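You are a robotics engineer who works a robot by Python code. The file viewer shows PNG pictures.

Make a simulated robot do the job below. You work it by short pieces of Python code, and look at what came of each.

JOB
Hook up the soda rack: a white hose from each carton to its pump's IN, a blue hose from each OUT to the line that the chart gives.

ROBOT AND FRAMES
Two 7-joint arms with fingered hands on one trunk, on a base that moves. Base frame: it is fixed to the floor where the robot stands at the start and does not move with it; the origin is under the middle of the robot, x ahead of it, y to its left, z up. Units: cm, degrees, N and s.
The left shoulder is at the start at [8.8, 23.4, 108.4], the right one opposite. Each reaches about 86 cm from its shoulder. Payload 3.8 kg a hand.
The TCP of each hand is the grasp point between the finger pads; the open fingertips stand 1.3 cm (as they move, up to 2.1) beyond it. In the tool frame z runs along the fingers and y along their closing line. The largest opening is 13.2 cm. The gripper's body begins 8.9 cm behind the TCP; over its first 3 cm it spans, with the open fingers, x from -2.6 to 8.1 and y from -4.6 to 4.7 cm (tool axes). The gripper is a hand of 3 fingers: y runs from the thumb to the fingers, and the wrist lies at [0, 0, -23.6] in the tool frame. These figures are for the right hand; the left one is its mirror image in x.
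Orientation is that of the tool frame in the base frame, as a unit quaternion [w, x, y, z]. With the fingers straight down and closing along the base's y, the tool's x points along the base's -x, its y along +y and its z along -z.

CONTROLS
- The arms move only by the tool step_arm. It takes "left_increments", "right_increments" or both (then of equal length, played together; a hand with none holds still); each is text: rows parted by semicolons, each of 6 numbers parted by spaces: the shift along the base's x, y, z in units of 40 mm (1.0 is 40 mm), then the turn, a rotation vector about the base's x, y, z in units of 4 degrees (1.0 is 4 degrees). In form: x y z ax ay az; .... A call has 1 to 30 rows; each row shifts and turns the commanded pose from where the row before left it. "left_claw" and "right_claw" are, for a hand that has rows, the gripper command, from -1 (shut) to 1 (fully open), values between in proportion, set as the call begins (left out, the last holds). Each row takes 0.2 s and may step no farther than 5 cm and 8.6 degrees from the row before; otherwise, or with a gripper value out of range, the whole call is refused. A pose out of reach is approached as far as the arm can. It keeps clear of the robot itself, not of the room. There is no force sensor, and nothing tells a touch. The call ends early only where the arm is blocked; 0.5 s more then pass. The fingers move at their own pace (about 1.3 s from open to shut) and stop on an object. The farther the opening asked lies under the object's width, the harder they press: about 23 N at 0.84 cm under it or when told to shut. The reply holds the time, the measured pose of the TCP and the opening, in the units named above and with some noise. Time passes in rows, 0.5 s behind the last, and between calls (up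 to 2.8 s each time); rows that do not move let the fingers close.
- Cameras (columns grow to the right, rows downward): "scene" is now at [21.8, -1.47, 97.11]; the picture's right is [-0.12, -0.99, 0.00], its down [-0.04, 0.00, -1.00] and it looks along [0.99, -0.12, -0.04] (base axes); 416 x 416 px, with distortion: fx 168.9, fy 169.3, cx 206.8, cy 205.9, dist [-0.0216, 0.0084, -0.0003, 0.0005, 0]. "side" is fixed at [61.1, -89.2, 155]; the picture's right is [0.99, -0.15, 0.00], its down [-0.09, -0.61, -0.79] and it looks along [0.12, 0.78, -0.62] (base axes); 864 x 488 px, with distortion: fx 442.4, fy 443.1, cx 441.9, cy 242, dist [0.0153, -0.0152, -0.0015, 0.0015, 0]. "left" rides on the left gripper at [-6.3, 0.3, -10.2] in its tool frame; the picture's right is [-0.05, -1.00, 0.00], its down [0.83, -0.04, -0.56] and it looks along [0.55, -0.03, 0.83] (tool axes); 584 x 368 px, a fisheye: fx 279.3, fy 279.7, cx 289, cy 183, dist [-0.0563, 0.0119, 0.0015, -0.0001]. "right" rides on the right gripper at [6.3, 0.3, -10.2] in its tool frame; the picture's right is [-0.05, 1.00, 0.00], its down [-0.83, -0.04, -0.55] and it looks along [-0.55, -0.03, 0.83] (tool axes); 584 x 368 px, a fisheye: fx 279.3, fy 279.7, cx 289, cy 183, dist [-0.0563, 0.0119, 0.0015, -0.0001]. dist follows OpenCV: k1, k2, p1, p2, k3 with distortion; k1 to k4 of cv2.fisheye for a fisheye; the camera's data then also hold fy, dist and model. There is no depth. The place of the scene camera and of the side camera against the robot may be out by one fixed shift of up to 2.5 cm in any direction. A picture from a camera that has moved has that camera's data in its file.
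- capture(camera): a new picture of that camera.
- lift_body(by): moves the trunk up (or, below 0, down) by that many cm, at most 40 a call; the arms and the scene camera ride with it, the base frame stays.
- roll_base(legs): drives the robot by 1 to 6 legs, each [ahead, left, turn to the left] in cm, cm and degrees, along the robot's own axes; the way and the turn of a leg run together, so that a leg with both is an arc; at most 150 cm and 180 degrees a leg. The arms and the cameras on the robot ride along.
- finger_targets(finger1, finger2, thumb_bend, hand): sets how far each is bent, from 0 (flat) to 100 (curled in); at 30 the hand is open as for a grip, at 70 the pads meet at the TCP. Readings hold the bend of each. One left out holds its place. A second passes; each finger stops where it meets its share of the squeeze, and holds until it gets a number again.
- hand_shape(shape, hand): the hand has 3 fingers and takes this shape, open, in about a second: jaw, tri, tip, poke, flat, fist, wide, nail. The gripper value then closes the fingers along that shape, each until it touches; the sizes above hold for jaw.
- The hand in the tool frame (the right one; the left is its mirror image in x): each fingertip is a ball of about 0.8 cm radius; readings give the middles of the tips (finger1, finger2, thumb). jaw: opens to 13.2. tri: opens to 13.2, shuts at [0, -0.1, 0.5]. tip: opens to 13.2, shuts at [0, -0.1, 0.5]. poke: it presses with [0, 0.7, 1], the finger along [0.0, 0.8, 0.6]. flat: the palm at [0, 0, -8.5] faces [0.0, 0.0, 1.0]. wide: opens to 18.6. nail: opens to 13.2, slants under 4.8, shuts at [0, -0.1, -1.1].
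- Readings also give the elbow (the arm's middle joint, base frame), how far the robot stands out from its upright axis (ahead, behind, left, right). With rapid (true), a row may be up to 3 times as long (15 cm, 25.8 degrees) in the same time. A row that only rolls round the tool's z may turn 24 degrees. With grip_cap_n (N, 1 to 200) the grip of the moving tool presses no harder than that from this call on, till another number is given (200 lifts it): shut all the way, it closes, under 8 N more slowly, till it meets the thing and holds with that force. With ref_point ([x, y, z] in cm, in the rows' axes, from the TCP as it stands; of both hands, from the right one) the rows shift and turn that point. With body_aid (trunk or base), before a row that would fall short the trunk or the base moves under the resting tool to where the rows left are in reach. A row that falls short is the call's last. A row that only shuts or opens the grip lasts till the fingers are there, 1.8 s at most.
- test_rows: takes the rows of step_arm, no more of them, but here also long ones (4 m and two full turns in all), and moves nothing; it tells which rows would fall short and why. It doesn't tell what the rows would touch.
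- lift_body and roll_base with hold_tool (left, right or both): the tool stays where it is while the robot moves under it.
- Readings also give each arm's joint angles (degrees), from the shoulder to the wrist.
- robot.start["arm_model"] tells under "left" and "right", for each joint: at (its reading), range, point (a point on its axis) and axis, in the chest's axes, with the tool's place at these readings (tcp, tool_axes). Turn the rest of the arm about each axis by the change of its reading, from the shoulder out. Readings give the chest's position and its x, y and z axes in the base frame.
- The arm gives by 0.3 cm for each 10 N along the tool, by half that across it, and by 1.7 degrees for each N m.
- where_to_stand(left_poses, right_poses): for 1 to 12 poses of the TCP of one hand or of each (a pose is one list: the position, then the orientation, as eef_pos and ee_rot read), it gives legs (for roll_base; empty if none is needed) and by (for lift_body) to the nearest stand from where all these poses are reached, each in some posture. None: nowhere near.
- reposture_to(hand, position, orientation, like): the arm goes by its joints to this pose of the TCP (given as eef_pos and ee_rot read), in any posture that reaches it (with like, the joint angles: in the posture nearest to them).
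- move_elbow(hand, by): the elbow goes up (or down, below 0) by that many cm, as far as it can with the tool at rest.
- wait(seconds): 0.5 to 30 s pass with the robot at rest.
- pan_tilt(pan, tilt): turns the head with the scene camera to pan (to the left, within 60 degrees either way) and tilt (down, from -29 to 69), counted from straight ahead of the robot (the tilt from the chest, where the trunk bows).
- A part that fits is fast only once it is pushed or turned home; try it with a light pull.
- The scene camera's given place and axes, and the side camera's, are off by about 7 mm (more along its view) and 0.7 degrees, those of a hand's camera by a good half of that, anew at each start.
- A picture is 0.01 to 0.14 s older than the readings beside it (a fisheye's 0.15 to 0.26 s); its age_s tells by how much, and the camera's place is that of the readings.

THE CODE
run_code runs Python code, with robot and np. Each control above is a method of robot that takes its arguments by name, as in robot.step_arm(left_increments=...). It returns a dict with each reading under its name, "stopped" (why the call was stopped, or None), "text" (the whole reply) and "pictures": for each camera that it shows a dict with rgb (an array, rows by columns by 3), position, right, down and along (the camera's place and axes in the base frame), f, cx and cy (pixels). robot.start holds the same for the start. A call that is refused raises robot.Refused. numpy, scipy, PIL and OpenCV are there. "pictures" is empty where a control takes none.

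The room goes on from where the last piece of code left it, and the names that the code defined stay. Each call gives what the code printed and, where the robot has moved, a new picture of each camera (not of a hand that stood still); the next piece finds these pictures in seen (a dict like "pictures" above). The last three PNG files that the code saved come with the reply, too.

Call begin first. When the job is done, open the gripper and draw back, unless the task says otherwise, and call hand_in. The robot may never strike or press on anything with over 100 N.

Request:
begin()

```text
The code runs in /workdir/runs/start0.
t: 0.0
left_eef_pos: [60.37, 7.83, 98.7]
left_ee_rot: [0.0, 0.0, 1.0, 0.0]
left_gripper_width: 13.19
left_shape: jaw
left_bend: [30.0, 30.0, 30.0]
left_fingertips: [[-1.2, 7.44, 0.46], [1.14, 7.37, 0.51], [0.03, -7.55, 0.35]]
left_joint angles: [122.1, 41.2, -66.0, 64.3, -85.8, 104.7, -38.5]
left_elbow: [40.34, 28.28, 114.69]
right_eef_pos: [37.27, -23.39, 98.81]
right_ee_rot: [0.001, -0.001, 1.0, 0.0]
right_gripper_width: 13.21
right_shape: jaw
right_bend: [30.0, 30.0, 30.0]
right_fingertips: [[1.25, 7.36, 0.57], [-1.24, 7.39, 0.52], [0.02, -7.49, 0.45]]
right_joint angles: [96.4, 81.9, -35.6, 128.9, 112.9, -108.5, -14.6]
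right_elbow: [27.65, -49.49, 111.95]
trunk travel left (down, up): [-37.5, 10.7]
robot x, y, heading: [-0.12, -0.22, -0.3]
stands out: [69.1, 28.0, 35.7, 56.5]
chest position: [4.05, -0.09, 107.38]
chest axes: [[0.8929, 0.0, -0.4503], [0.0, 1.0, 0.0], [0.4503, 0.0, 0.8929]]
head pan, tilt: [-6.8, 2.3]
at 0 s; pictures: scene, right, left, side
```

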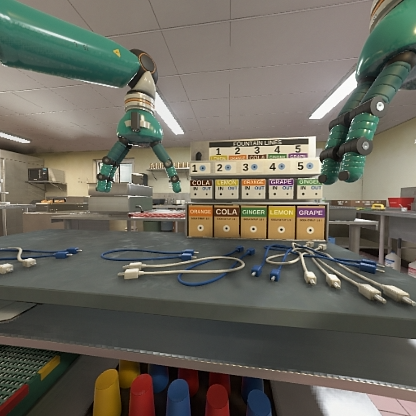

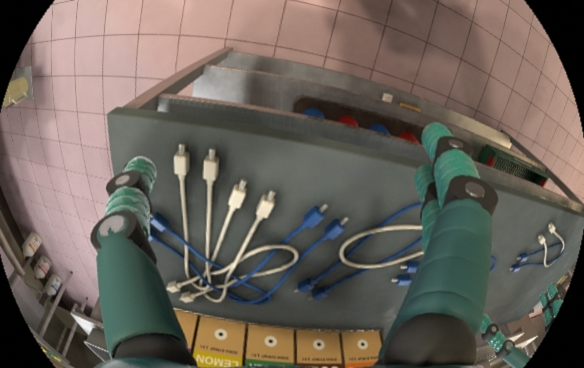

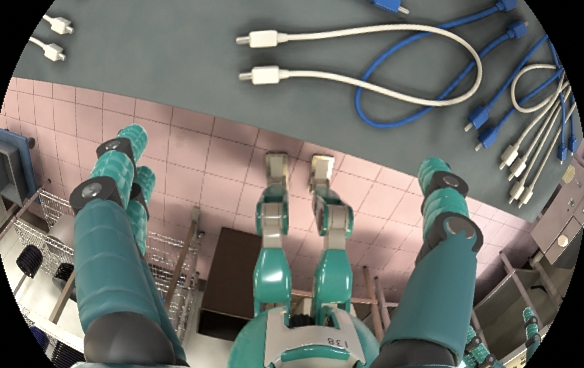

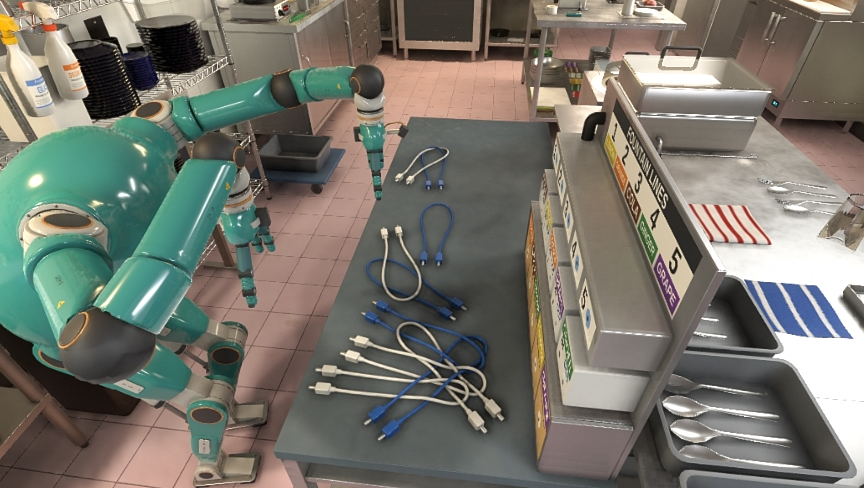

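```python
from PIL import Image
import cv2, json
s=robot.start
print({k:v for k,v in s.items() if k not in('pictures','text')})
for k,p in s['pictures'].items():
    print(k,{a:b for a,b in p.items() if a!='rgb'})
def save(img,name,box=None,sc=1):
    im=Image.fromarray(img)
    if box: im=im.crop(box)
    if sc!=1: im=im.resize((int(im.width*sc),int(im.height*sc)),Image.LANCZOS)
    im.save(name)
save(s['pictures']['scene']['rgb'],'a.png',(170,120,350,260),6)
save(s['pictures']['side']['rgb'],'b.png',(260,100,720,488),2.5)
```

```text
{'stopped': None, 't': 0.0, 'left_eef_pos': [60.37, 7.83, 98.7], 'left_ee_rot': [0.0, 0.0, 1.0, 0.0], 'left_gripper_width': 13.19, 'left_shape': 'jaw', 'left_bend': [30.0, 30.0, 30.0], 'left_fingertips': [[-1.2, 7.44, 0.46], [1.14, 7.37, 0.51], [0.03, -7.55, 0.35]], 'left_joint angles': [122.1, 41.2, -66.0, 64.3, -85.8, 104.7, -38.5], 'left_elbow': [40.34, 28.28, 114.69], 'right_eef_pos': [37.27, -23.39, 98.81], 'right_ee_rot': [0.001, -0.001, 1.0, 0.0], 'right_gripper_width': 13.21, 'right_shape': 'jaw', 'right_bend': [30.0, 30.0, 30.0], 'right_fingertips': [[1.25, 7.36, 0.57], [-1.24, 7.39, 0.52], [0.02, -7.49, 0.45]], 'right_joint angles': [96.4, 81.9, -35.6, 128.9, 112.9, -108.5, -14.6], 'right_elbow': [27.65, -49.49, 111.95], 'trunk travel left (down, up)': [-37.5, 10.7], 'robot x, y, heading': [-0.12, -0.22, -0.3], 'stands out': [69.1, 28.0, 35.7, 56.5], 'chest position': [4.05, -0.09, 107.38], 'chest axes': [[0.8929, 0.0, -0.4503], [0.0, 1.0, 0.0], [0.4503, 0.0, 0.8929]], 'head pan, tilt': [-6.8, 2.3], 'arm_model': {'left': {'at': [122.12, 41.16, -65.95, 64.35, -85.83, 104.72, -38.46], 'range': [[-66.0, 170.0], [-23.0, 147.0], [-147.0, 147.0], [2.0, 144.0], [-164.0, 164.0], [-115.0, 115.0], [-172.0, 172.0]], 'point': [[2.0, 17.39,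 0.0], [3.73, 23.37, 2.98], [11.21, 25.73, 8.64], [28.97, 28.42, 22.62], [34.93, 23.09, 28.57], [43.49, 7.76, 38.65], [45.97, 7.76, 33.73]], 'axis': [[0.0, -0.9553, -0.2955], [-0.5317, -0.2503, 0.8091], [-0.7739, -0.2445, -0.5842], [0.6258, -0.1532, -0.7648], [-0.4229, 0.7572, -0.4977], [0.6992, 0.6221, 0.3524], [-0.4501, 0.0, 0.893]], 'slides': [False, False, False, False, False, False, False], 'tcp': [54.13, 7.76, 17.54], 'tool_axes': [[-0.893, -0.0001, -0.4501], [-0.0001, 1.0, -0.0001], [0.4501, 0.0, -0.893]]}, 'right': {'at': [96.44, 81.9, -35.57, 128.9, 112.92, -108.5, -14.56], 'range': [[-66.0, 170.0], [-23.0, 147.0], [-147.0, 147.0], [2.0, 144.0], [-164.0, 164.0], [-115.0, 115.0], [-172.0, 172.0]], 'point': [[2.0, -17.39, 0.0], [4.03, -23.62, 2.17], [8.13, -31.84, 5.19], [18.99, -49.55, 14.49], [21.43, -41.85, 20.34], [22.82, -23.28, 28.25], [25.31, -23.28, 23.34]], 'axis': [[0.0, -0.9553, 0.2955], [0.1121, -0.2937, -0.9493], [0.4245, -0.8496, 0.3129], [-0.7961, -0.1855, 0.5761], [0.0691, 0.9177, 0.3911], [0.8638, -0.2512, 0.4368], [0.4514, 0.0005, -0.8923]], 'slides': [False, False, False, False, False, False, False], 'tcp': [33.49, -23.27, 7.16], 'tool_axes': [[-0.8923, -0.0003, -0.4514], [-0.0005, 1.0, 0.0003], [0.4514, 0.0005, -0.8923]]}}}
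scene {'position': array([21.8 , -1.47, 97.11]), 'right': array([-0.1183, -0.993 ,  0.    ]), 'down': array([-0.0405,  0.0048, -0.9992]), 'along': array([ 0.9922, -0.1182, -0.0407]), 'f': 168.9, 'cx': 206.8, 'cy': 205.9, 'fy': 169.3, 'dist': array([-0.0216,  0.0084, -0.0003,  0.0005,  0.    ]), 'model': 'radial', 'age_s': 0.033}
right {'position': array([ 30.97, -22.9 , 108.91]), 'right': array([ 5.060e-02,  9.988e-01, -5.000e-04]), 'down': array([ 0.8301, -0.0418,  0.5561]), 'along': array([ 0.5553, -0.0286, -0.8312]), 'f': 279.3, 'cx': 289.0, 'cy': 183.0, 'fy': 279.7, 'dist': array([-0.0563,  0.0119,  0.0015, -0.0001]), 'model': 'fisheye', 'age_s': 0.222}
left {'position': array([ 66.7 ,   8.07, 108.87]), 'right': array([ 5.150e-02, -9.986e-01, -6.000e-04]), 'down': array([-0.8304, -0.0432,  0.5556]), 'along': array([-0.5548, -0.0281, -0.8315]), 'f': 279.3, 'cx': 289.0, 'cy': 183.0, 'fy': 279.7, 'dist': array([-0.0563,  0.0119,  0.0015, -0.0001]), 'model': 'fisheye', 'age_s': 0.202}
side {'position': array([ 61.1, -89.2, 155. ]), 'right': array([ 0.9887, -0.15  ,  0.    ]), 'down': array([-0.0924, -0.609 , -0.7878]), 'along': array([ 0.1182,  0.7788, -0.616 ]), 'f': 442.4, 'cx': 441.9, 'cy': 242.0, 'fy': 443.1, 'dist': array([ 0.0153, -0.0152, -0.0015,  0.0015,  0.    ]), 'model': 'radial', 'age_s': 0.065}
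at 0 s; pictures: a.png, b.png
```

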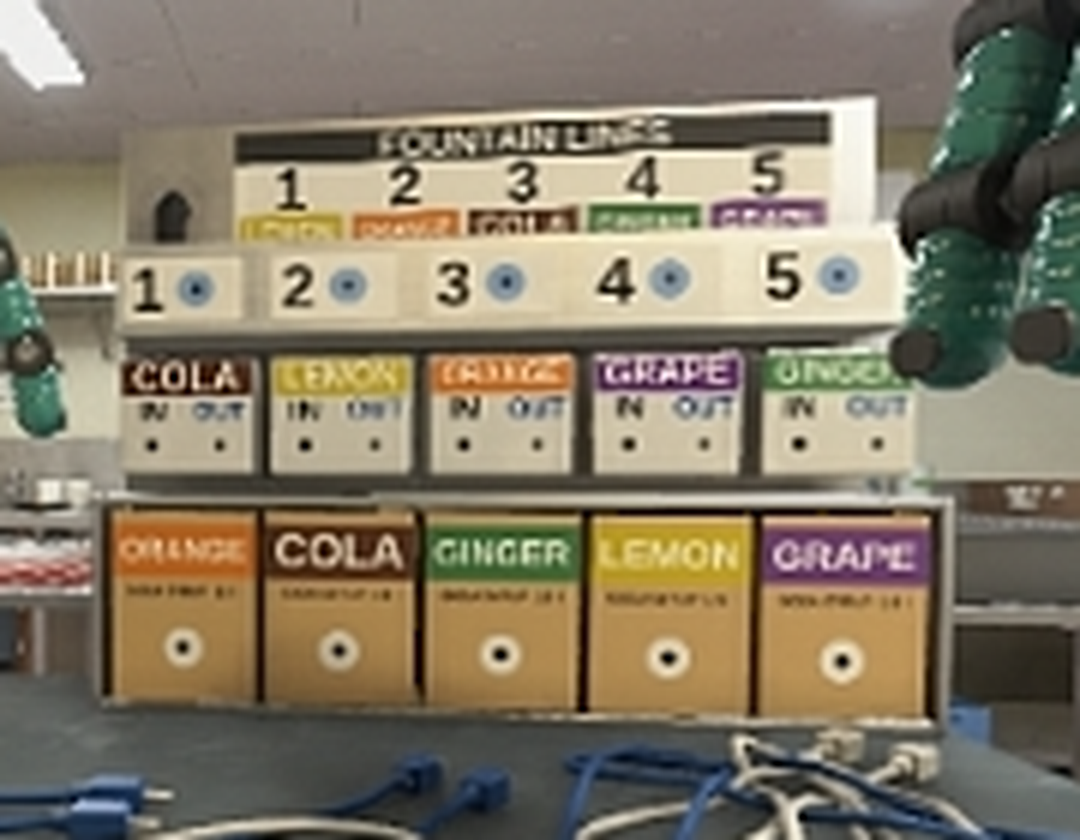

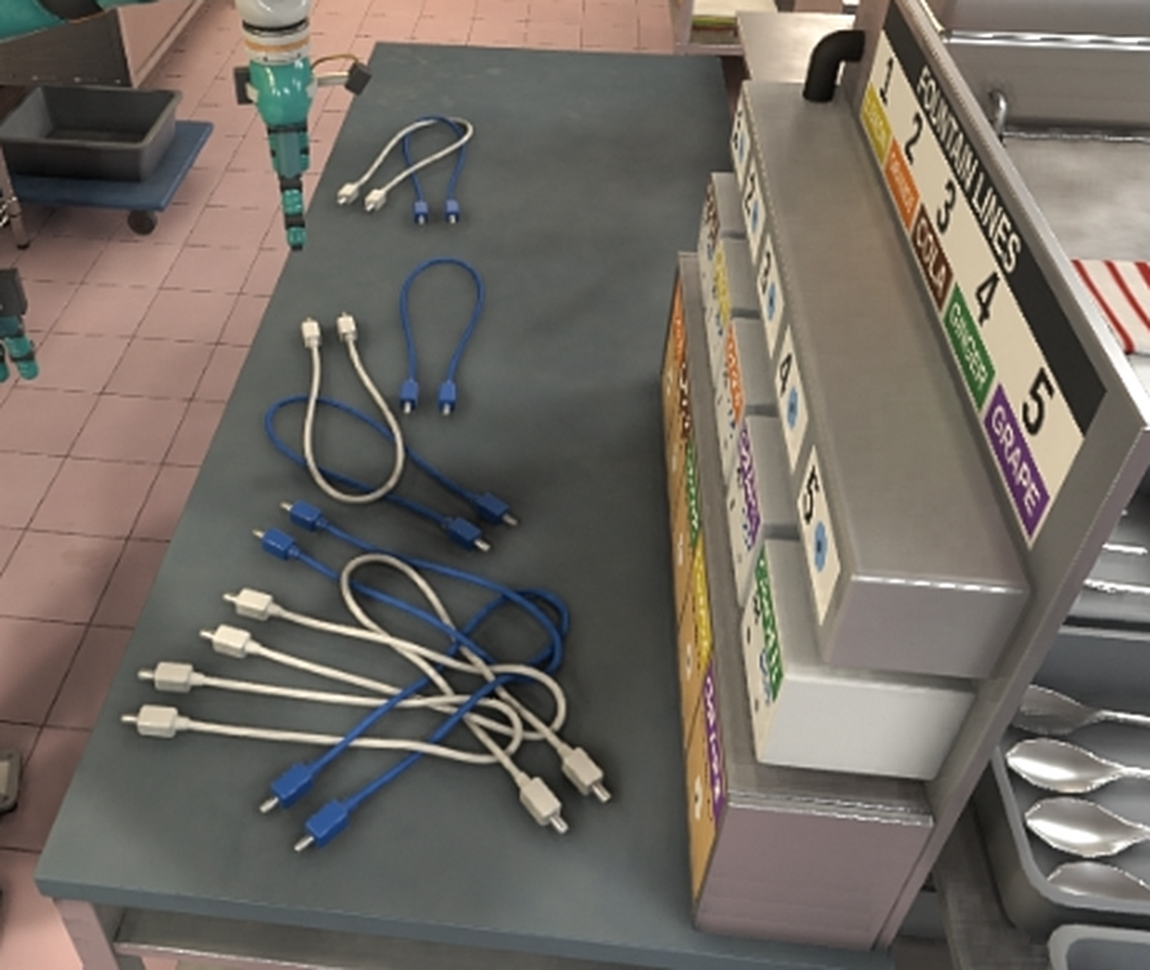

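```python
from scipy.spatial.transform import Rotation as Rot
def camR(p): return np.array([p['right'],p['down'],p['along']],float).T
def camK(p): return np.array([[p['f'],0,p['cx']],[0,p.get('fy',p['f']),p['cy']],[0,0,1.]])
def ray(p,uv):
    uv=np.array(uv,float).reshape(-1,1,2)
    if p['model']=='fisheye': n=cv2.fisheye.undistortPoints(uv,camK(p),np.array(p['dist'],float))
    else: n=cv2.undistortPoints(uv,camK(p),np.array(p['dist'],float))
    n=n.reshape(-1,2); d=np.c_[n,np.ones(len(n))]@camR(p).T
    d/=np.linalg.norm(d,axis=1)[:,None]
    return d[0] if len(d)==1 else d
def proj(p,X):
    X=np.array(X,float).reshape(-1,3); c=(X-p['position'])@camR(p)
    if p['model']=='fisheye':
        r=np.hypot(c[:,0],c[:,1]); th=np.arctan2(r,c[:,2]); k=p['dist']
        td=th*(1+k[0]*th**2+k[1]*th**4+k[2]*th**6+k[3]*th**8)
        u=np.c_[p['cx']+p['f']*td*c[:,0]/np.maximum(r,1e-9),p['cy']+p['fy']*td*c[:,1]/np.maximum(r,1e-9)]
    else:
        u=cv2.projectPoints(c.reshape(-1,1,3),np.zeros(3),np.zeros(3),camK(p),np.array(p['dist'],float))[0].reshape(-1,2)
    return u[0] if len(u)==1 else u
def onz(p,uv,z):
    d=ray(p,uv); o=np.array(p['position'])
    return o+d*((z-o[2])/d[...,2])[...,None] if d.ndim>1 else o+d*(z-o[2])/d[2]
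def tri(obs):
    A=np.zeros((3,3));b=np.zeros(3)
    for p,uv in obs:
        d=ray(p,uv);M=np.eye(3)-np.outer(d,d);A+=M;b+=M@p['position']
    X=np.linalg.solve(A,b)
    return X,[float(np.round(np.linalg.norm(np.cross(X-p['position'],ray(p,uv))),2)) for p,uv in obs]
np.set_printoptions(precision=2,suppress=True,linewidth=160)
P=s['pictures']
def b2(x,y): return (260+x/2.5,100+y/2.5)
def a2(x,y): return (170+x/6-.5,120+y/6-.5)
print('white plug',tri([(P['side'],b2(310,332)),(P['left'],(264,75))]))
print('white plug',tri([(P['side'],b2(346,326)),(P['left'],(263,39))]))
print('white r',tri([(P['side'],b2(157,720)),(P['right'],(181,163))]))
print('white r',tri([(P['side'],b2(252,603)),(P['right'],(265,207))]))
print('line5',tri([(P['side'],b2(820,546)),(P['scene'],a2(838,274))]))
print('line4',tri([(P['side'],b2(792,411)),(P['scene'],a2(669,277))]))
print('line3',tri([(P['side'],b2(771,296)),(P['scene'],a2(506,282))]))
print('c5',tri([(P['side'],b2(697,802)),(P['scene'],a2(842,660))]))
print('c4',tri([(P['right'],(222,342)),(P['scene'],a2(668,657))]))
print('c3',tri([(P['right'],(272,341)),(P['scene'],a2(500,654))]))
print('c2',tri([(P['right'],(321,343)),(P['scene'],a2(339,650))]))
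save(P['right']['rgb'],'a.png',None,2.5)
save(P['left']['rgb'],'b.png',None,2.5)
```

```text
white plug (array([60.47, 10.37, 81.21]), [0.54, 0.54])
white plug (array([64.39, 10.5 , 81.61]), [0.41, 0.41])
white r (array([ 46.02, -36.89,  80.96]), [0.03, 0.03])
white r (array([ 53.18, -27.  ,  81.21]), [0.18, 0.18])
line5 (array([ 86.44, -52.17, 110.9 ]), [0.32, 0.32])
line4 (array([ 89.26, -41.35, 110.86]), [0.4, 0.4])
line3 (array([ 92.15, -30.29, 111.04]), [0.05, 0.05])
c5 (array([ 83.74, -51.14,  84.61]), [0.35, 0.35])
c4 (array([ 88.75, -40.96,  84.6 ]), [0.27, 0.27])
c3 (array([ 88.88, -29.21,  84.42]), [0.56, 0.56])
c2 (array([ 91.26, -18.37,  84.41]), [0.68, 0.68])
at 0 s; pictures: a.png, b.png
```

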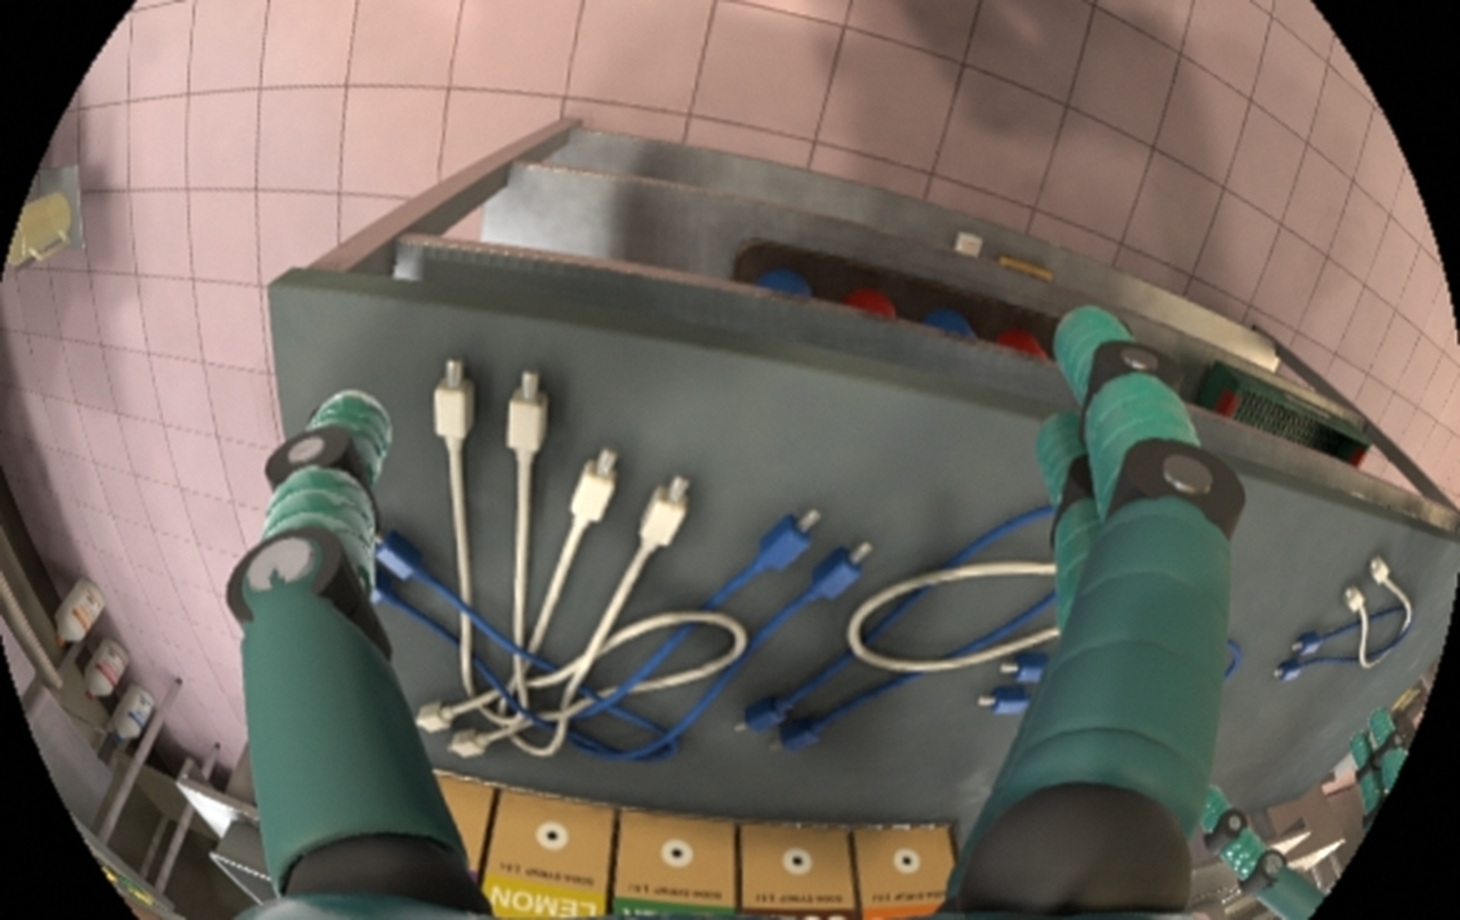

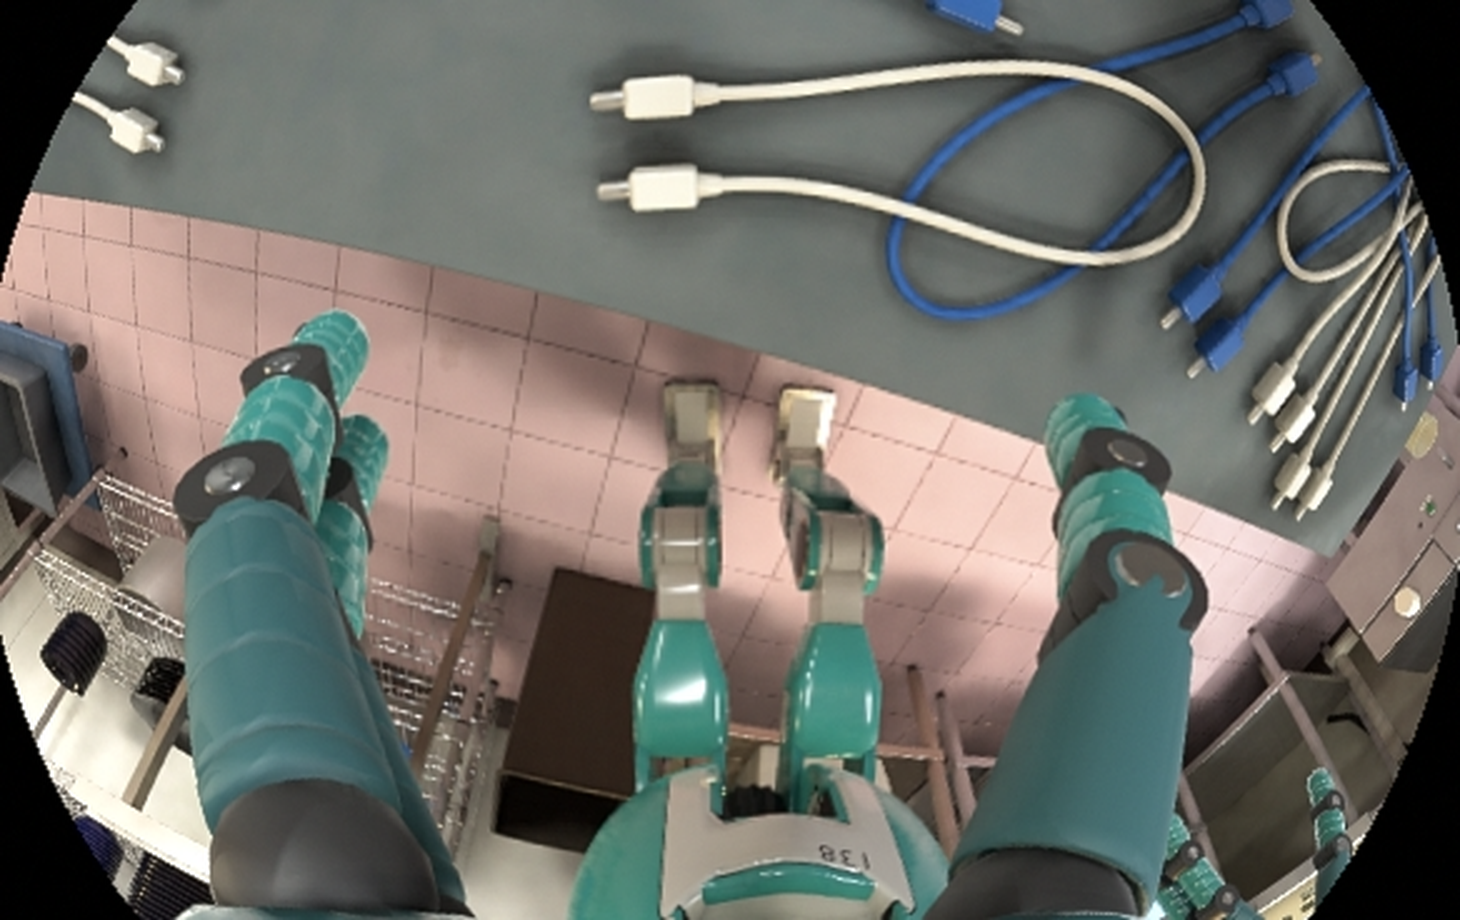

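```python
for n,uv in dict(fr=(38,880),fl=(378,43),bl=(722,57),rackfr=(694,925),rackbr=(880,948)).items():
    print(n,onz(P['side'],b2(*uv),80.2))
def ortho(p,z,x0,x1,y0,y1,res=10,grid=10,ang=0,org=(0,0)):
    # picture: up = +x, left = +y (frame turned by ang about org)
    W=int((y1-y0)*res);H=int((x1-x0)*res)
    jj,ii=np.meshgrid(np.arange(W),np.arange(H))
    a=x1-ii/res;b=y1-jj/res
    c,s_=np.cos(np.radians(ang)),np.sin(np.radians(ang))
    X=np.stack([org[0]+c*a-s_*b,org[1]+s_*a+c*b,np.full(a.shape,z,float)],-1).reshape(-1,3)
    uv=fproj(p,X).astype(np.float32).reshape(H,W,2)
    im=cv2.remap(p['rgb'],uv[...,0],uv[...,1],cv2.INTER_CUBIC)
    if grid:
        ov=im.copy()
        for x in np.arange(np.ceil(x0/grid)*grid,x1+1e-6,grid):
            i=int(round((x1-x)*res));cv2.line(ov,(0,i),(W,i),(255,255,0),1);cv2.putText(im,'%g'%x,(2,i-2),0,.45,(255,255,0),1);cv2.putText(ov,'%g'%x,(2,i-2),0,.45,(255,255,0),1)
        for y in np.arange(np.ceil(y0/grid)*grid,y1+1e-6,grid):
            j=int(round((y1-y)*res));cv2.line(ov,(j,0),(j,H),(255,255,0),1);cv2.putText(im,'%g'%y,(j+2,12),0,.45,(255,255,0),1);cv2.putText(ov,'%g'%y,(j+2,12),0,.45,(255,255,0),1)
        im=cv2.addWeighted(im,.7,ov,.3,0)
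    return im
def fproj(p,X):
    c=(X-p['position'])@camR(p);k=p['dist']
    if p['model']=='fisheye':
        r=np.hypot(c[:,0],c[:,1]); th=np.arctan2(r,c[:,2])
        td=th*(1+k[0]*th**2+k[1]*th**4+k[2]*th**6+k[3]*th**8)
        u=np.c_[p['cx']+p['f']*td*c[:,0]/np.maximum(r,1e-9),p['cy']+p['fy']*td*c[:,1]/np.maximum(r,1e-9)]
        u[th>1.4]=-1000
        return u
    zz=np.maximum(c[:,2],1e-3);x=c[:,0]/zz;y=c[:,1]/zz;r2=x*x+y*y
    f=1+k[0]*r2+k[1]*r2*r2+k[4]*r2**3
    xd=x*f+2*k[2]*x*y+k[3]*(r2+2*x*x);yd=y*f+k[2]*(r2+2*y*y)+2*k[3]*x*y
    u=np.c_[p['cx']+p['f']*xd,p['cy']+p['fy']*yd];u[r2>4]=-1000
    return u
save(ortho(P['side'],80.8,30,115,-70,80,10),'a.png')
```

```text
fr [ 38.55 -47.87  80.2 ]
fl [75.42 92.84 80.2 ]
bl [131.46  78.15  80.2 ]
rackfr [ 81.88 -57.43  80.2 ]
rackbr [ 93.35 -60.63  80.2 ]
at 0 s; pictures: a.png
```

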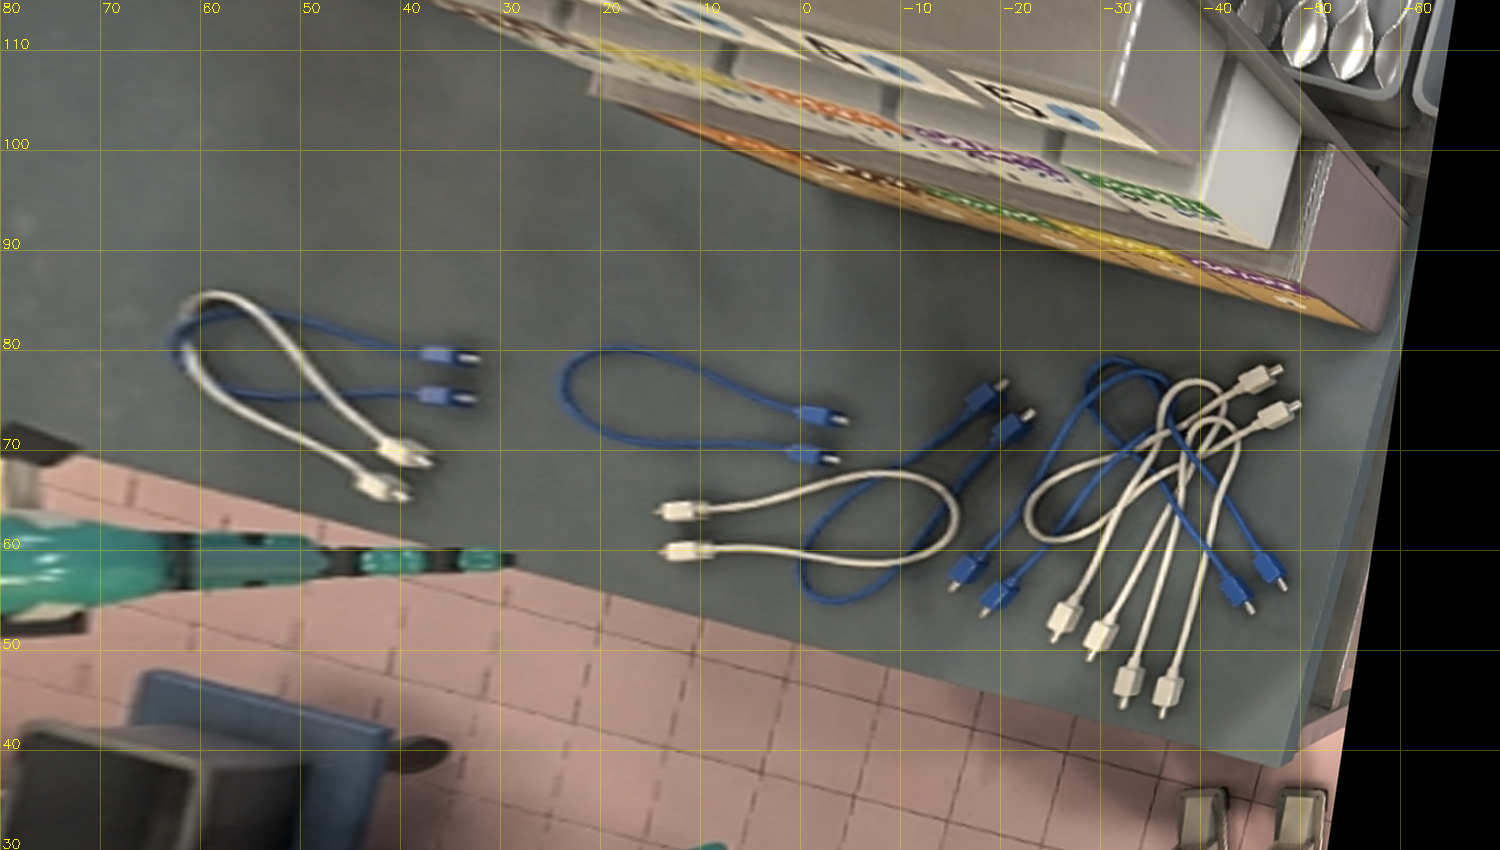

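```python
for n,uv in dict(toeL=(277,155),toeR=(322,157)).items(): print(n,onz(P['left'],uv,2))
ANG=-14.7
Rr=Rot.from_euler('z',ANG,degrees=True).as_matrix()   # rack frame (n,l,z) -> base
def W(p): return Rr@np.array(p,float)
def Lc(p): return np.array(p,float)@Rr
def q2R(q): return Rot.from_quat([q[1],q[2],q[3],q[0]]).as_matrix()
def R2q(R):
    q=Rot.from_matrix(R).as_quat(); return [float(q[3]),float(q[0]),float(q[1]),float(q[2])]
ST={'r':s}
def upd(r):
    ST['r']=r
    if r.get('stopped'): print('STOPPED:',r['stopped'])
    return r
def pose(h):
    r=ST['r']; return np.array(r[h+'_eef_pos'],float),q2R(r[h+'_ee_rot'])
def rows2s(rows): return '; '.join(' '.join('%.5f'%v for v in r) for r in rows)
r=upd(robot.step_arm(right_increments='0 0 0.5 0 0 0; 0 0 0.5 0 0 0'))
print(r['text']); print(r['pictures'].keys())
for sh in ['tri','tip','nail','jaw']:
    r=upd(robot.hand_shape(shape=sh,hand='right'))
    print(sh,r['right_fingertips'],r['right_gripper_width'])
    r=upd(robot.step_arm(right_increments='0 0 0 0 0 0',right_claw=-0.6))
    print(sh,r['right_fingertips'],r['right_gripper_width'],r['right_bend'],r['right_eef_pos'],r['right_ee_rot'],r['t'])
    c=robot.capture(camera='right'); 
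    globals()['im_'+sh]=c['pictures']['right']['rgb']
save(np.vstack([np.hstack([im_tri,im_tip]),np.hstack([im_nail,im_jaw])]),'a.png',None,1.3)
print(c.keys())
```

```text
toeL [ 9.67 10.4   2.  ]
toeR [ 9.76 -9.23  2.  ]
t: 0.9
left_eef_pos: [60.37, 7.68, 98.64]
left_ee_rot: [0.001, 0.0, 1.0, 0.0]
left_gripper_width: 13.19
left_shape: jaw
left_bend: [30.0, 30.0, 30.0]
left_fingertips: [[-1.2, 7.44, 0.46], [1.14, 7.37, 0.51], [0.03, -7.55, 0.35]]
left_joint angles: [122.4, 41.2, -65.2, 64.3, -86.2, 105.4, -38.4]
left_elbow: [40.16, 28.39, 114.03]
right_eef_pos: [37.17, -23.22, 102.83]
right_ee_rot: [0.001, -0.001, 1.0, 0.0]
right_gripper_width: 13.21
right_shape: jaw
right_bend: [30.0, 30.0, 30.0]
right_fingertips: [[1.25, 7.36, 0.57], [-1.24, 7.39, 0.52], [0.02, -7.49, 0.45]]
right_joint angles: [108.3, 84.0, -41.9, 125.1, 118.7, -109.7, -15.5]
right_elbow: [27.41, -48.82, 114.85]
right joints allow a turn about the tool's z of: [190.0, -160.0]
trunk travel left (down, up): [-37.5, 10.7]
robot x, y, heading: [-0.12, -0.22, -0.3]
stands out: [69.0, 28.0, 35.7, 56.0]
chest position: [4.15, 0.03, 107.24]
chest axes: [[0.8909, 0.0, -0.4541], [0.0, 1.0, 0.0], [0.4541, 0.0, 0.8909]]
head pan, tilt: [-6.8, 2.3]
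dict_keys([])
tri [[1.25, 7.36, 0.57], [-1.24, 7.39, 0.52], [0.02, -7.49, 0.45]] 13.21
tri [[1.15, 1.86, 0.32], [-1.16, 1.91, 0.37], [0.06, -2.05, 0.29]] 2.58 [64.0, 64.0, 62.0] [37.2, -23.2, 102.79] [0.001, -0.001, 1.0, 0.0] 4.3
tip [[1.19, 7.19, 0.57], [-1.21, 7.23, 0.61], [0.07, -7.28, 0.42]] 12.39
tip [[1.17, 2.06, 0.52], [-1.19, 2.07, 0.56], [0.03, -2.16, 0.41]] 2.76 [62.0, 62.0, 62.0] [37.2, -23.2, 102.79] [0.001, -0.001, 1.0, 0.0] 8.0
nail [[1.23, 7.27, 0.57], [-1.24, 7.22, 0.61], [-0.03, -7.31, 0.61]] 12.42
nail [[1.27, 1.98, -1.15], [-1.14, 2.05, -1.07], [0.01, -2.13, -1.24]] 2.62 [68.0, 68.0, 52.0] [37.2, -23.2, 102.79] [0.001, -0.001, 1.0, 0.0] 11.5
jaw [[1.19, 7.13, 0.44], [-1.21, 7.2, 0.47], [-0.07, -7.31, 0.52]] 12.39
jaw [[1.17, 2.12, 0.58], [-1.32, 2.06, 0.62], [0.05, -2.19, 0.41]] 2.55 [62.0, 62.0, 62.0] [37.2, -23.21, 102.79] [0.001, -0.001, 1.0, 0.0] 15.2
dict_keys(['stopped', 'text', 'taken', 'pictures'])
at 15 s; pictures: scene, right, side, a.png
```

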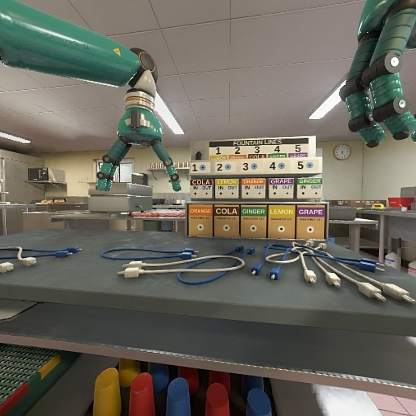

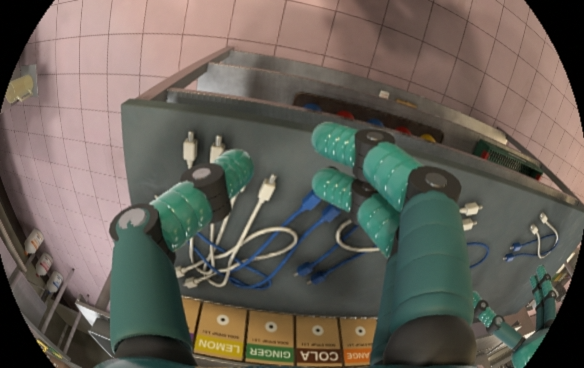

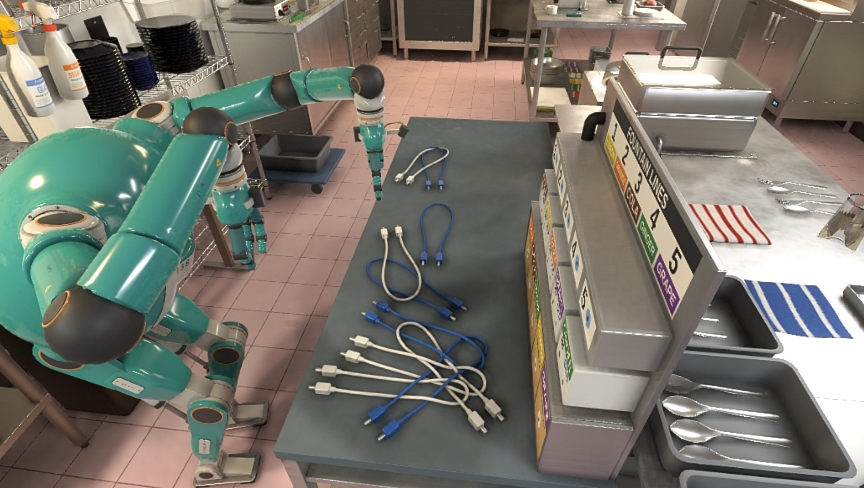

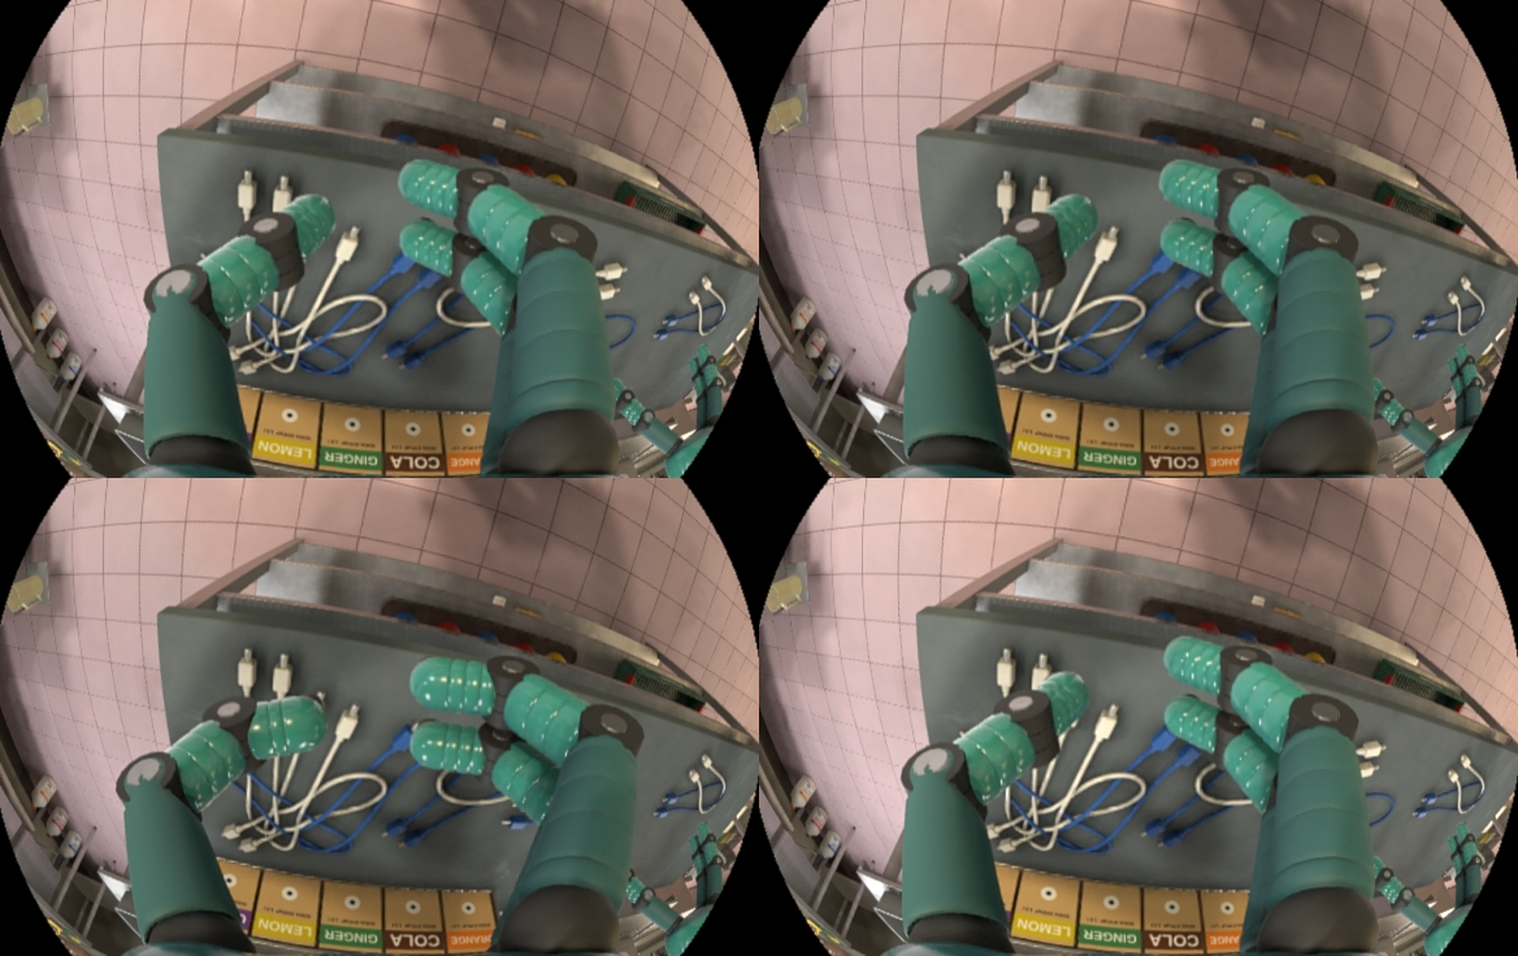

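```python
def plan(p0,R0,wps,step=3.0,dang=7.0):
    rows=[]
    for p1,R1 in wps:
        p1=np.array(p1,float);rv=Rot.from_matrix(R1@R0.T).as_rotvec()*180/np.pi
        n=max(1,int(np.ceil(max(np.linalg.norm(p1-p0)/step,np.linalg.norm(rv)/dang)-1e-6)))
        rows+= [np.r_[(p1-p0)/n/4,rv/n/4]]*n
        p0,R0=p1,R1
    return rows
def run_rows(h,rows,claw=None,**kw):
    r=None
    for i in range(0,len(rows),30):
        a={h+'_increments':rows2s(rows[i:i+30])}
        if claw is not None: a[h+'_claw']=claw
        r=upd(robot.step_arm(**a,**kw))
        if r['stopped']: break
    return r
def err(h,p,R):
    p0,R0=pose(h); return np.array(p)-p0,Rot.from_matrix(R@R0.T).as_rotvec()*180/np.pi
def go(h,p,R=None,step=3.0,dang=7.0,claw=None,via=(),fix=0,quiet=False,**kw):
    p0,R0=pose(h)
    if R is None: R=R0
    r=run_rows(h,plan(p0,R0,list(via)+[(p,R)],step,dang),claw,**kw)
    for i in range(fix):
        e,a=err(h,p,R)
        if r['stopped'] or (np.linalg.norm(e)<0.06 and np.linalg.norm(a)<0.3): break
        r=run_rows(h,plan(*pose(h),[(p,R)],step,dang))
    e,a=err(h,p,R)
    if not quiet: print('go',h,'rackpos',Lc(pose(h)[0]),'err',e,a,'w',r[h+'_gripper_width'],'j',r[h+'_joint angles'])
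    return r
def cap(c): return robot.capture(camera=c)['pictures'][c]
def test(h,wps):
    rows=plan(*pose(h),wps,step=40,dang=80)
    return robot.test_rows(**{h+'_increments':rows2s(rows)})
r=go('left',[50,25,104],claw=-0.6)
try:
    r=upd(robot.reposture_to(hand='left',position=[38,30,104],orientation=[0,1,0,0],like=[108.3, 84.0, -41.9, 125.1, 118.7, -109.7, -15.5]))
    print(r['text'])
except robot.Refused as e: print('refused',e)
```

```text
go left rackpos [ 42.1   36.56 103.88] err [0.   0.32 0.12] [0. 0. 0.] w 2.72 j [119.5, 76.5, -64.3, 97.9, -72.3, 106.8, -37.4]
t: 23.2
left_eef_pos: [38.02, 30.04, 104.01]
left_ee_rot: [0.0, 1.0, 0.0, 0.001]
left_gripper_width: 2.55
left_shape: jaw
left_bend: [62.0, 62.0, 62.0]
left_fingertips: [[-1.22, 2.16, 0.49], [1.21, 2.09, 0.54], [0.01, -2.3, 0.44]]
left_joint angles: [103.0, 96.0, -42.8, 121.3, 117.7, -108.1, -32.0]
left_elbow: [21.12, 52.19, 117.17]
right_eef_pos: [37.19, -23.2, 102.8]
right_ee_rot: [0.001, -0.001, 1.0, 0.0]
right_gripper_width: 2.61
right_shape: jaw
right_bend: [62.0, 62.0, 62.0]
right_fingertips: [[1.17, 2.12, 0.58], [-1.32, 2.06, 0.62], [0.05, -2.19, 0.41]]
right_joint angles: [105.4, 83.6, -42.0, 125.8, 117.1, -108.5, -16.0]
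right_elbow: [26.95, -49.18, 115.26]
trunk travel left (down, up): [-38.2, 10.0]
robot x, y, heading: [-0.12, -0.22, -0.3]
stands out: [43.0, 28.0, 58.9, 56.1]
chest position: [3.98, -0.01, 108.17]
chest axes: [[0.8993, 0.0, -0.4374], [0.0, 1.0, 0.0], [0.4374, 0.0, 0.8993]]
head pan, tilt: [-6.8, 2.3]
at 23 s; pictures: scene, left, side
```

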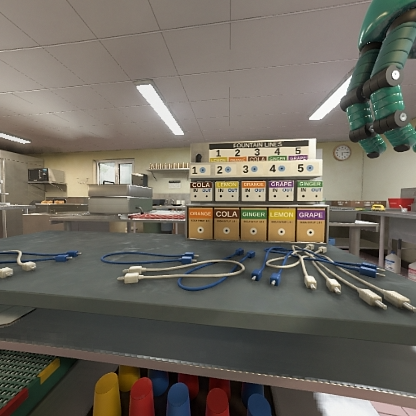

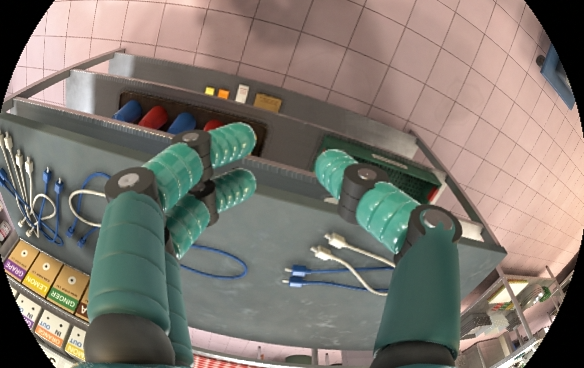

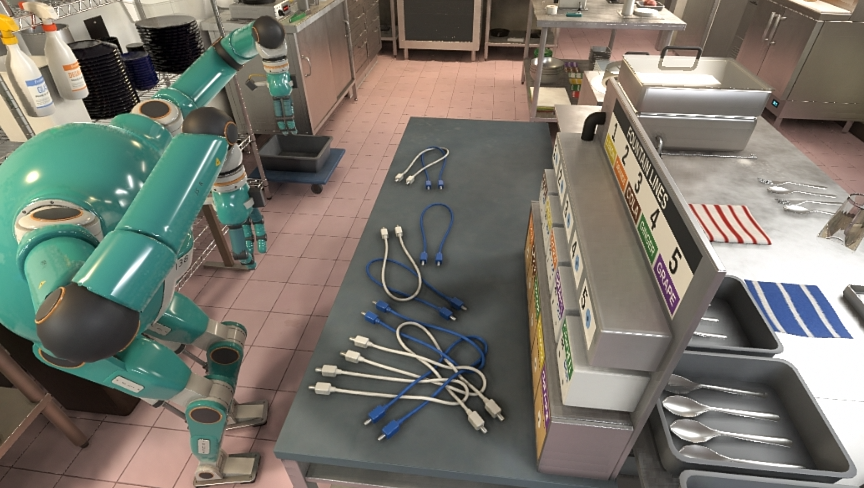

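```python
def onplane(p,uv,nrm,d0):
    d=ray(p,uv);o=np.array(p['position']);nrm=np.array(nrm,float)
    t=(d0-o@nrm)/(d@nrm)
    return o+d*np.asarray(t)[...,None]
ps=seen['side']
print('knee',onplane(ps,(228,415),[0,1,0],-13),onplane(ps,(247,335),[0,1,0],10))
def base():
    b=ST['r']['robot x, y, heading']; return Lc([b[0],b[1],0])[:2],b[2]-ANG
def walk(n,l,hd=0,**kw):
    b=ST['r']['robot x, y, heading']; t=W([n,l,0])[:2]-np.array(b[:2])
    dh=hd+ANG-b[2]
    # arc: displacement = V(dh)*u in the robot's axes
    h=np.radians(b[2]);c,s_=np.cos(h),np.sin(h);tl=np.array([c*t[0]+s_*t[1],-s_*t[0]+c*t[1]])
    a=np.radians(dh)
    V=np.eye(2) if abs(a)<1e-4 else np.array([[np.sin(a),-(1-np.cos(a))],[1-np.cos(a),np.sin(a)]])/a
    u=np.linalg.solve(V,tl)
    r=upd(robot.roll_base(legs=[[float(u[0]),float(u[1]),float(dh)]],**kw))
    print('base',base());return r
r=walk(20,5)
print(r['text'])
```

```text
knee [ 11.91 -13.    40.26] [14.5  10.   46.87]
base (array([19.56,  5.17]), 0.29999999999999893)
t: 25.2
left_eef_pos: [64.91, 19.87, 103.95]
left_ee_rot: [0.001, 0.992, -0.123, 0.0]
left_gripper_width: 2.55
left_shape: jaw
left_bend: [62.0, 62.0, 62.0]
left_fingertips: [[-1.22, 2.16, 0.49], [1.21, 2.09, 0.54], [0.01, -2.3, 0.44]]
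left_joint angles: [103.0, 96.0, -42.9, 121.2, 117.6, -108.1, -32.1]
left_elbow: [53.77, 45.78, 117.08]
right_eef_pos: [51.19, -31.66, 102.66]
right_ee_rot: [0.0, 0.123, 0.992, 0.0]
right_gripper_width: 2.61
right_shape: jaw
right_bend: [62.0, 62.0, 62.0]
right_fingertips: [[1.17, 2.12, 0.58], [-1.32, 2.06, 0.62], [0.05, -2.19, 0.41]]
right_joint angles: [105.3, 83.6, -42.0, 125.8, 117.1, -108.5, -16.0]
right_elbow: [34.71, -54.39, 115.67]
trunk travel left (down, up): [-38.3, 9.9]
robot x, y, heading: [20.23, 0.04, -14.4]
stands out: [43.1, 28.0, 58.9, 56.0]
chest position: [24.44, -0.89, 108.19]
chest axes: [[0.8715, -0.2204, -0.438], [0.2452, 0.9695, -0.0001], [0.4246, -0.1073, 0.899]]
head pan, tilt: [-6.8, 2.3]
at 25 s; pictures: scene, right, left, side
```

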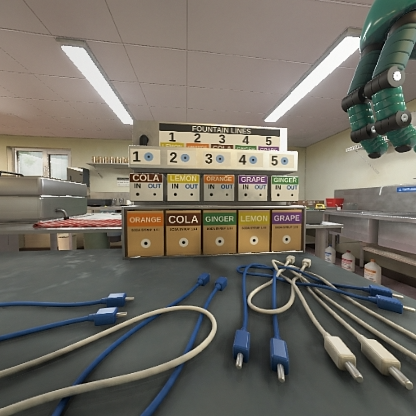

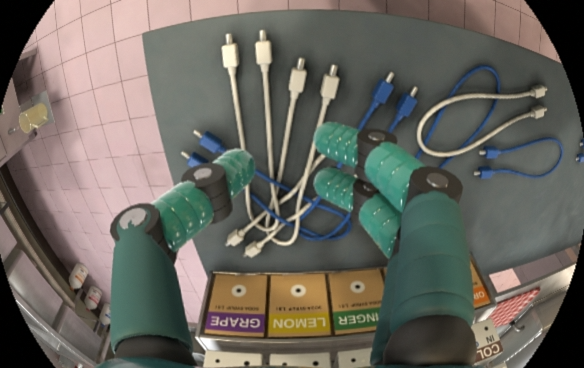

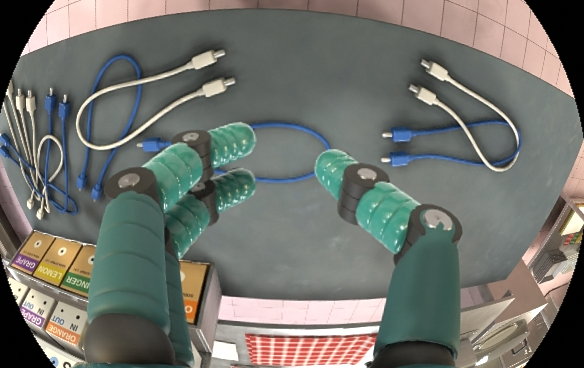

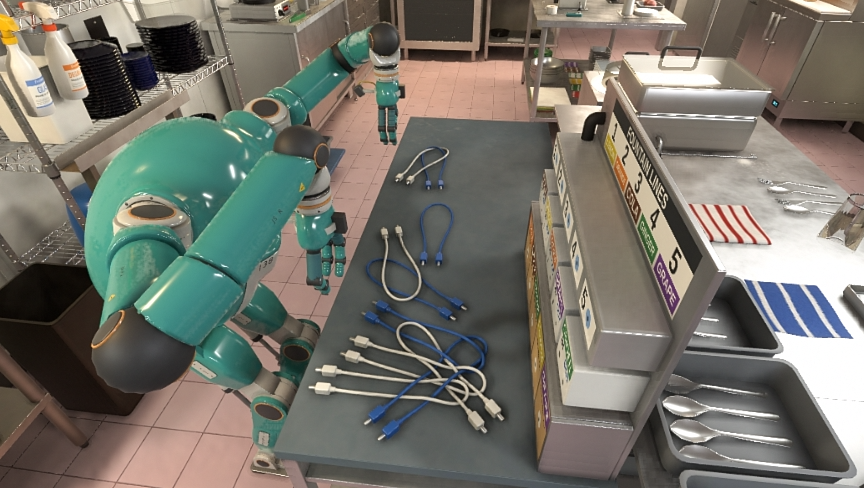

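```python
def RT(yaw,tilt,h='right',roll=0):
    y,t=np.radians(yaw),np.radians(tilt);a=np.array([np.cos(y),np.sin(y),0]);up=np.array([0,0,1.])
    z=-up*np.cos(t)+a*np.sin(t);x=-a*np.cos(t)-up*np.sin(t)
    if h=='left':x=-x
    R=np.c_[x,np.cross(z,x),z]
    R=Rot.from_rotvec(a*np.radians(roll)).as_matrix()@R
    return Rr@R
r=walk(26,8)
SH=[]
def shot(h='right',tag=''):
    robot_r=upd(robot.wait(seconds=0.5))
    p=cap(h);p['tp'],p['tR']=pose(h);p['tag']=tag;p['hand']=h;p['tips']=ST['r'][h+'_fingertips'];p['w']=ST['r'][h+'_gripper_width'];SH.append(p);return p
r=go('right',W([80,-17,100]),RT(0,50),claw=1,fix=1)
p=shot();save(p['rgb'],'a.png',None,2.5)
print(ST['r']['text'])
```

```text
STOPPED: stopped in leg 1: the robot was blocked (the scanner: something stands in the base's way); the commanded pose is now the measured one
base (array([21.63,  6.17]), 0.29999999999999893)
go right rackpos [ 79.94 -16.92 100.1 ] err [ 0.04 -0.09 -0.1 ] [-0.04  0.14  0.11] w 13.04 j [95.1, 83.4, -49.5, 128.7, 55.3, -80.1, -18.3]
t: 30.9
left_eef_pos: [66.58, 20.07, 103.92]
left_ee_rot: [0.001, 0.992, -0.124, -0.001]
left_gripper_width: 2.55
left_shape: jaw
left_bend: [62.0, 62.0, 62.0]
left_fingertips: [[-1.22, 2.16, 0.49], [1.21, 2.09, 0.54], [0.01, -2.3, 0.44]]
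left_joint angles: [105.4, 95.9, -42.1, 120.4, 118.8, -109.9, -31.5]
left_elbow: [56.03, 45.37, 116.27]
right_eef_pos: [73.03, -36.66, 100.09]
right_ee_rot: [0.42, 0.117, 0.898, -0.054]
right_gripper_width: 13.04
right_shape: jaw
right_bend: [30.0, 30.0, 31.0]
right_fingertips: [[1.15, 7.32, 0.47], [-1.18, 7.34, 0.54], [0.06, -7.52, 0.36]]
right_joint angles: [95.2, 83.4, -49.5, 128.7, 55.4, -80.1, -18.3]
right_elbow: [36.68, -54.8, 110.84]
trunk travel left (down, up): [-37.5, 10.7]
robot x, y, heading: [22.49, 0.48, -14.4]
stands out: [60.5, 28.0, 58.7, 56.4]
chest position: [26.53, -0.64, 107.27]
chest axes: [[0.8633, -0.2202, -0.454], [0.2472, 0.969, 0.0], [0.44, -0.1122, 0.891]]
head pan, tilt: [-6.8, 2.3]
at 31 s; pictures: scene, right, left, side, a.png
```

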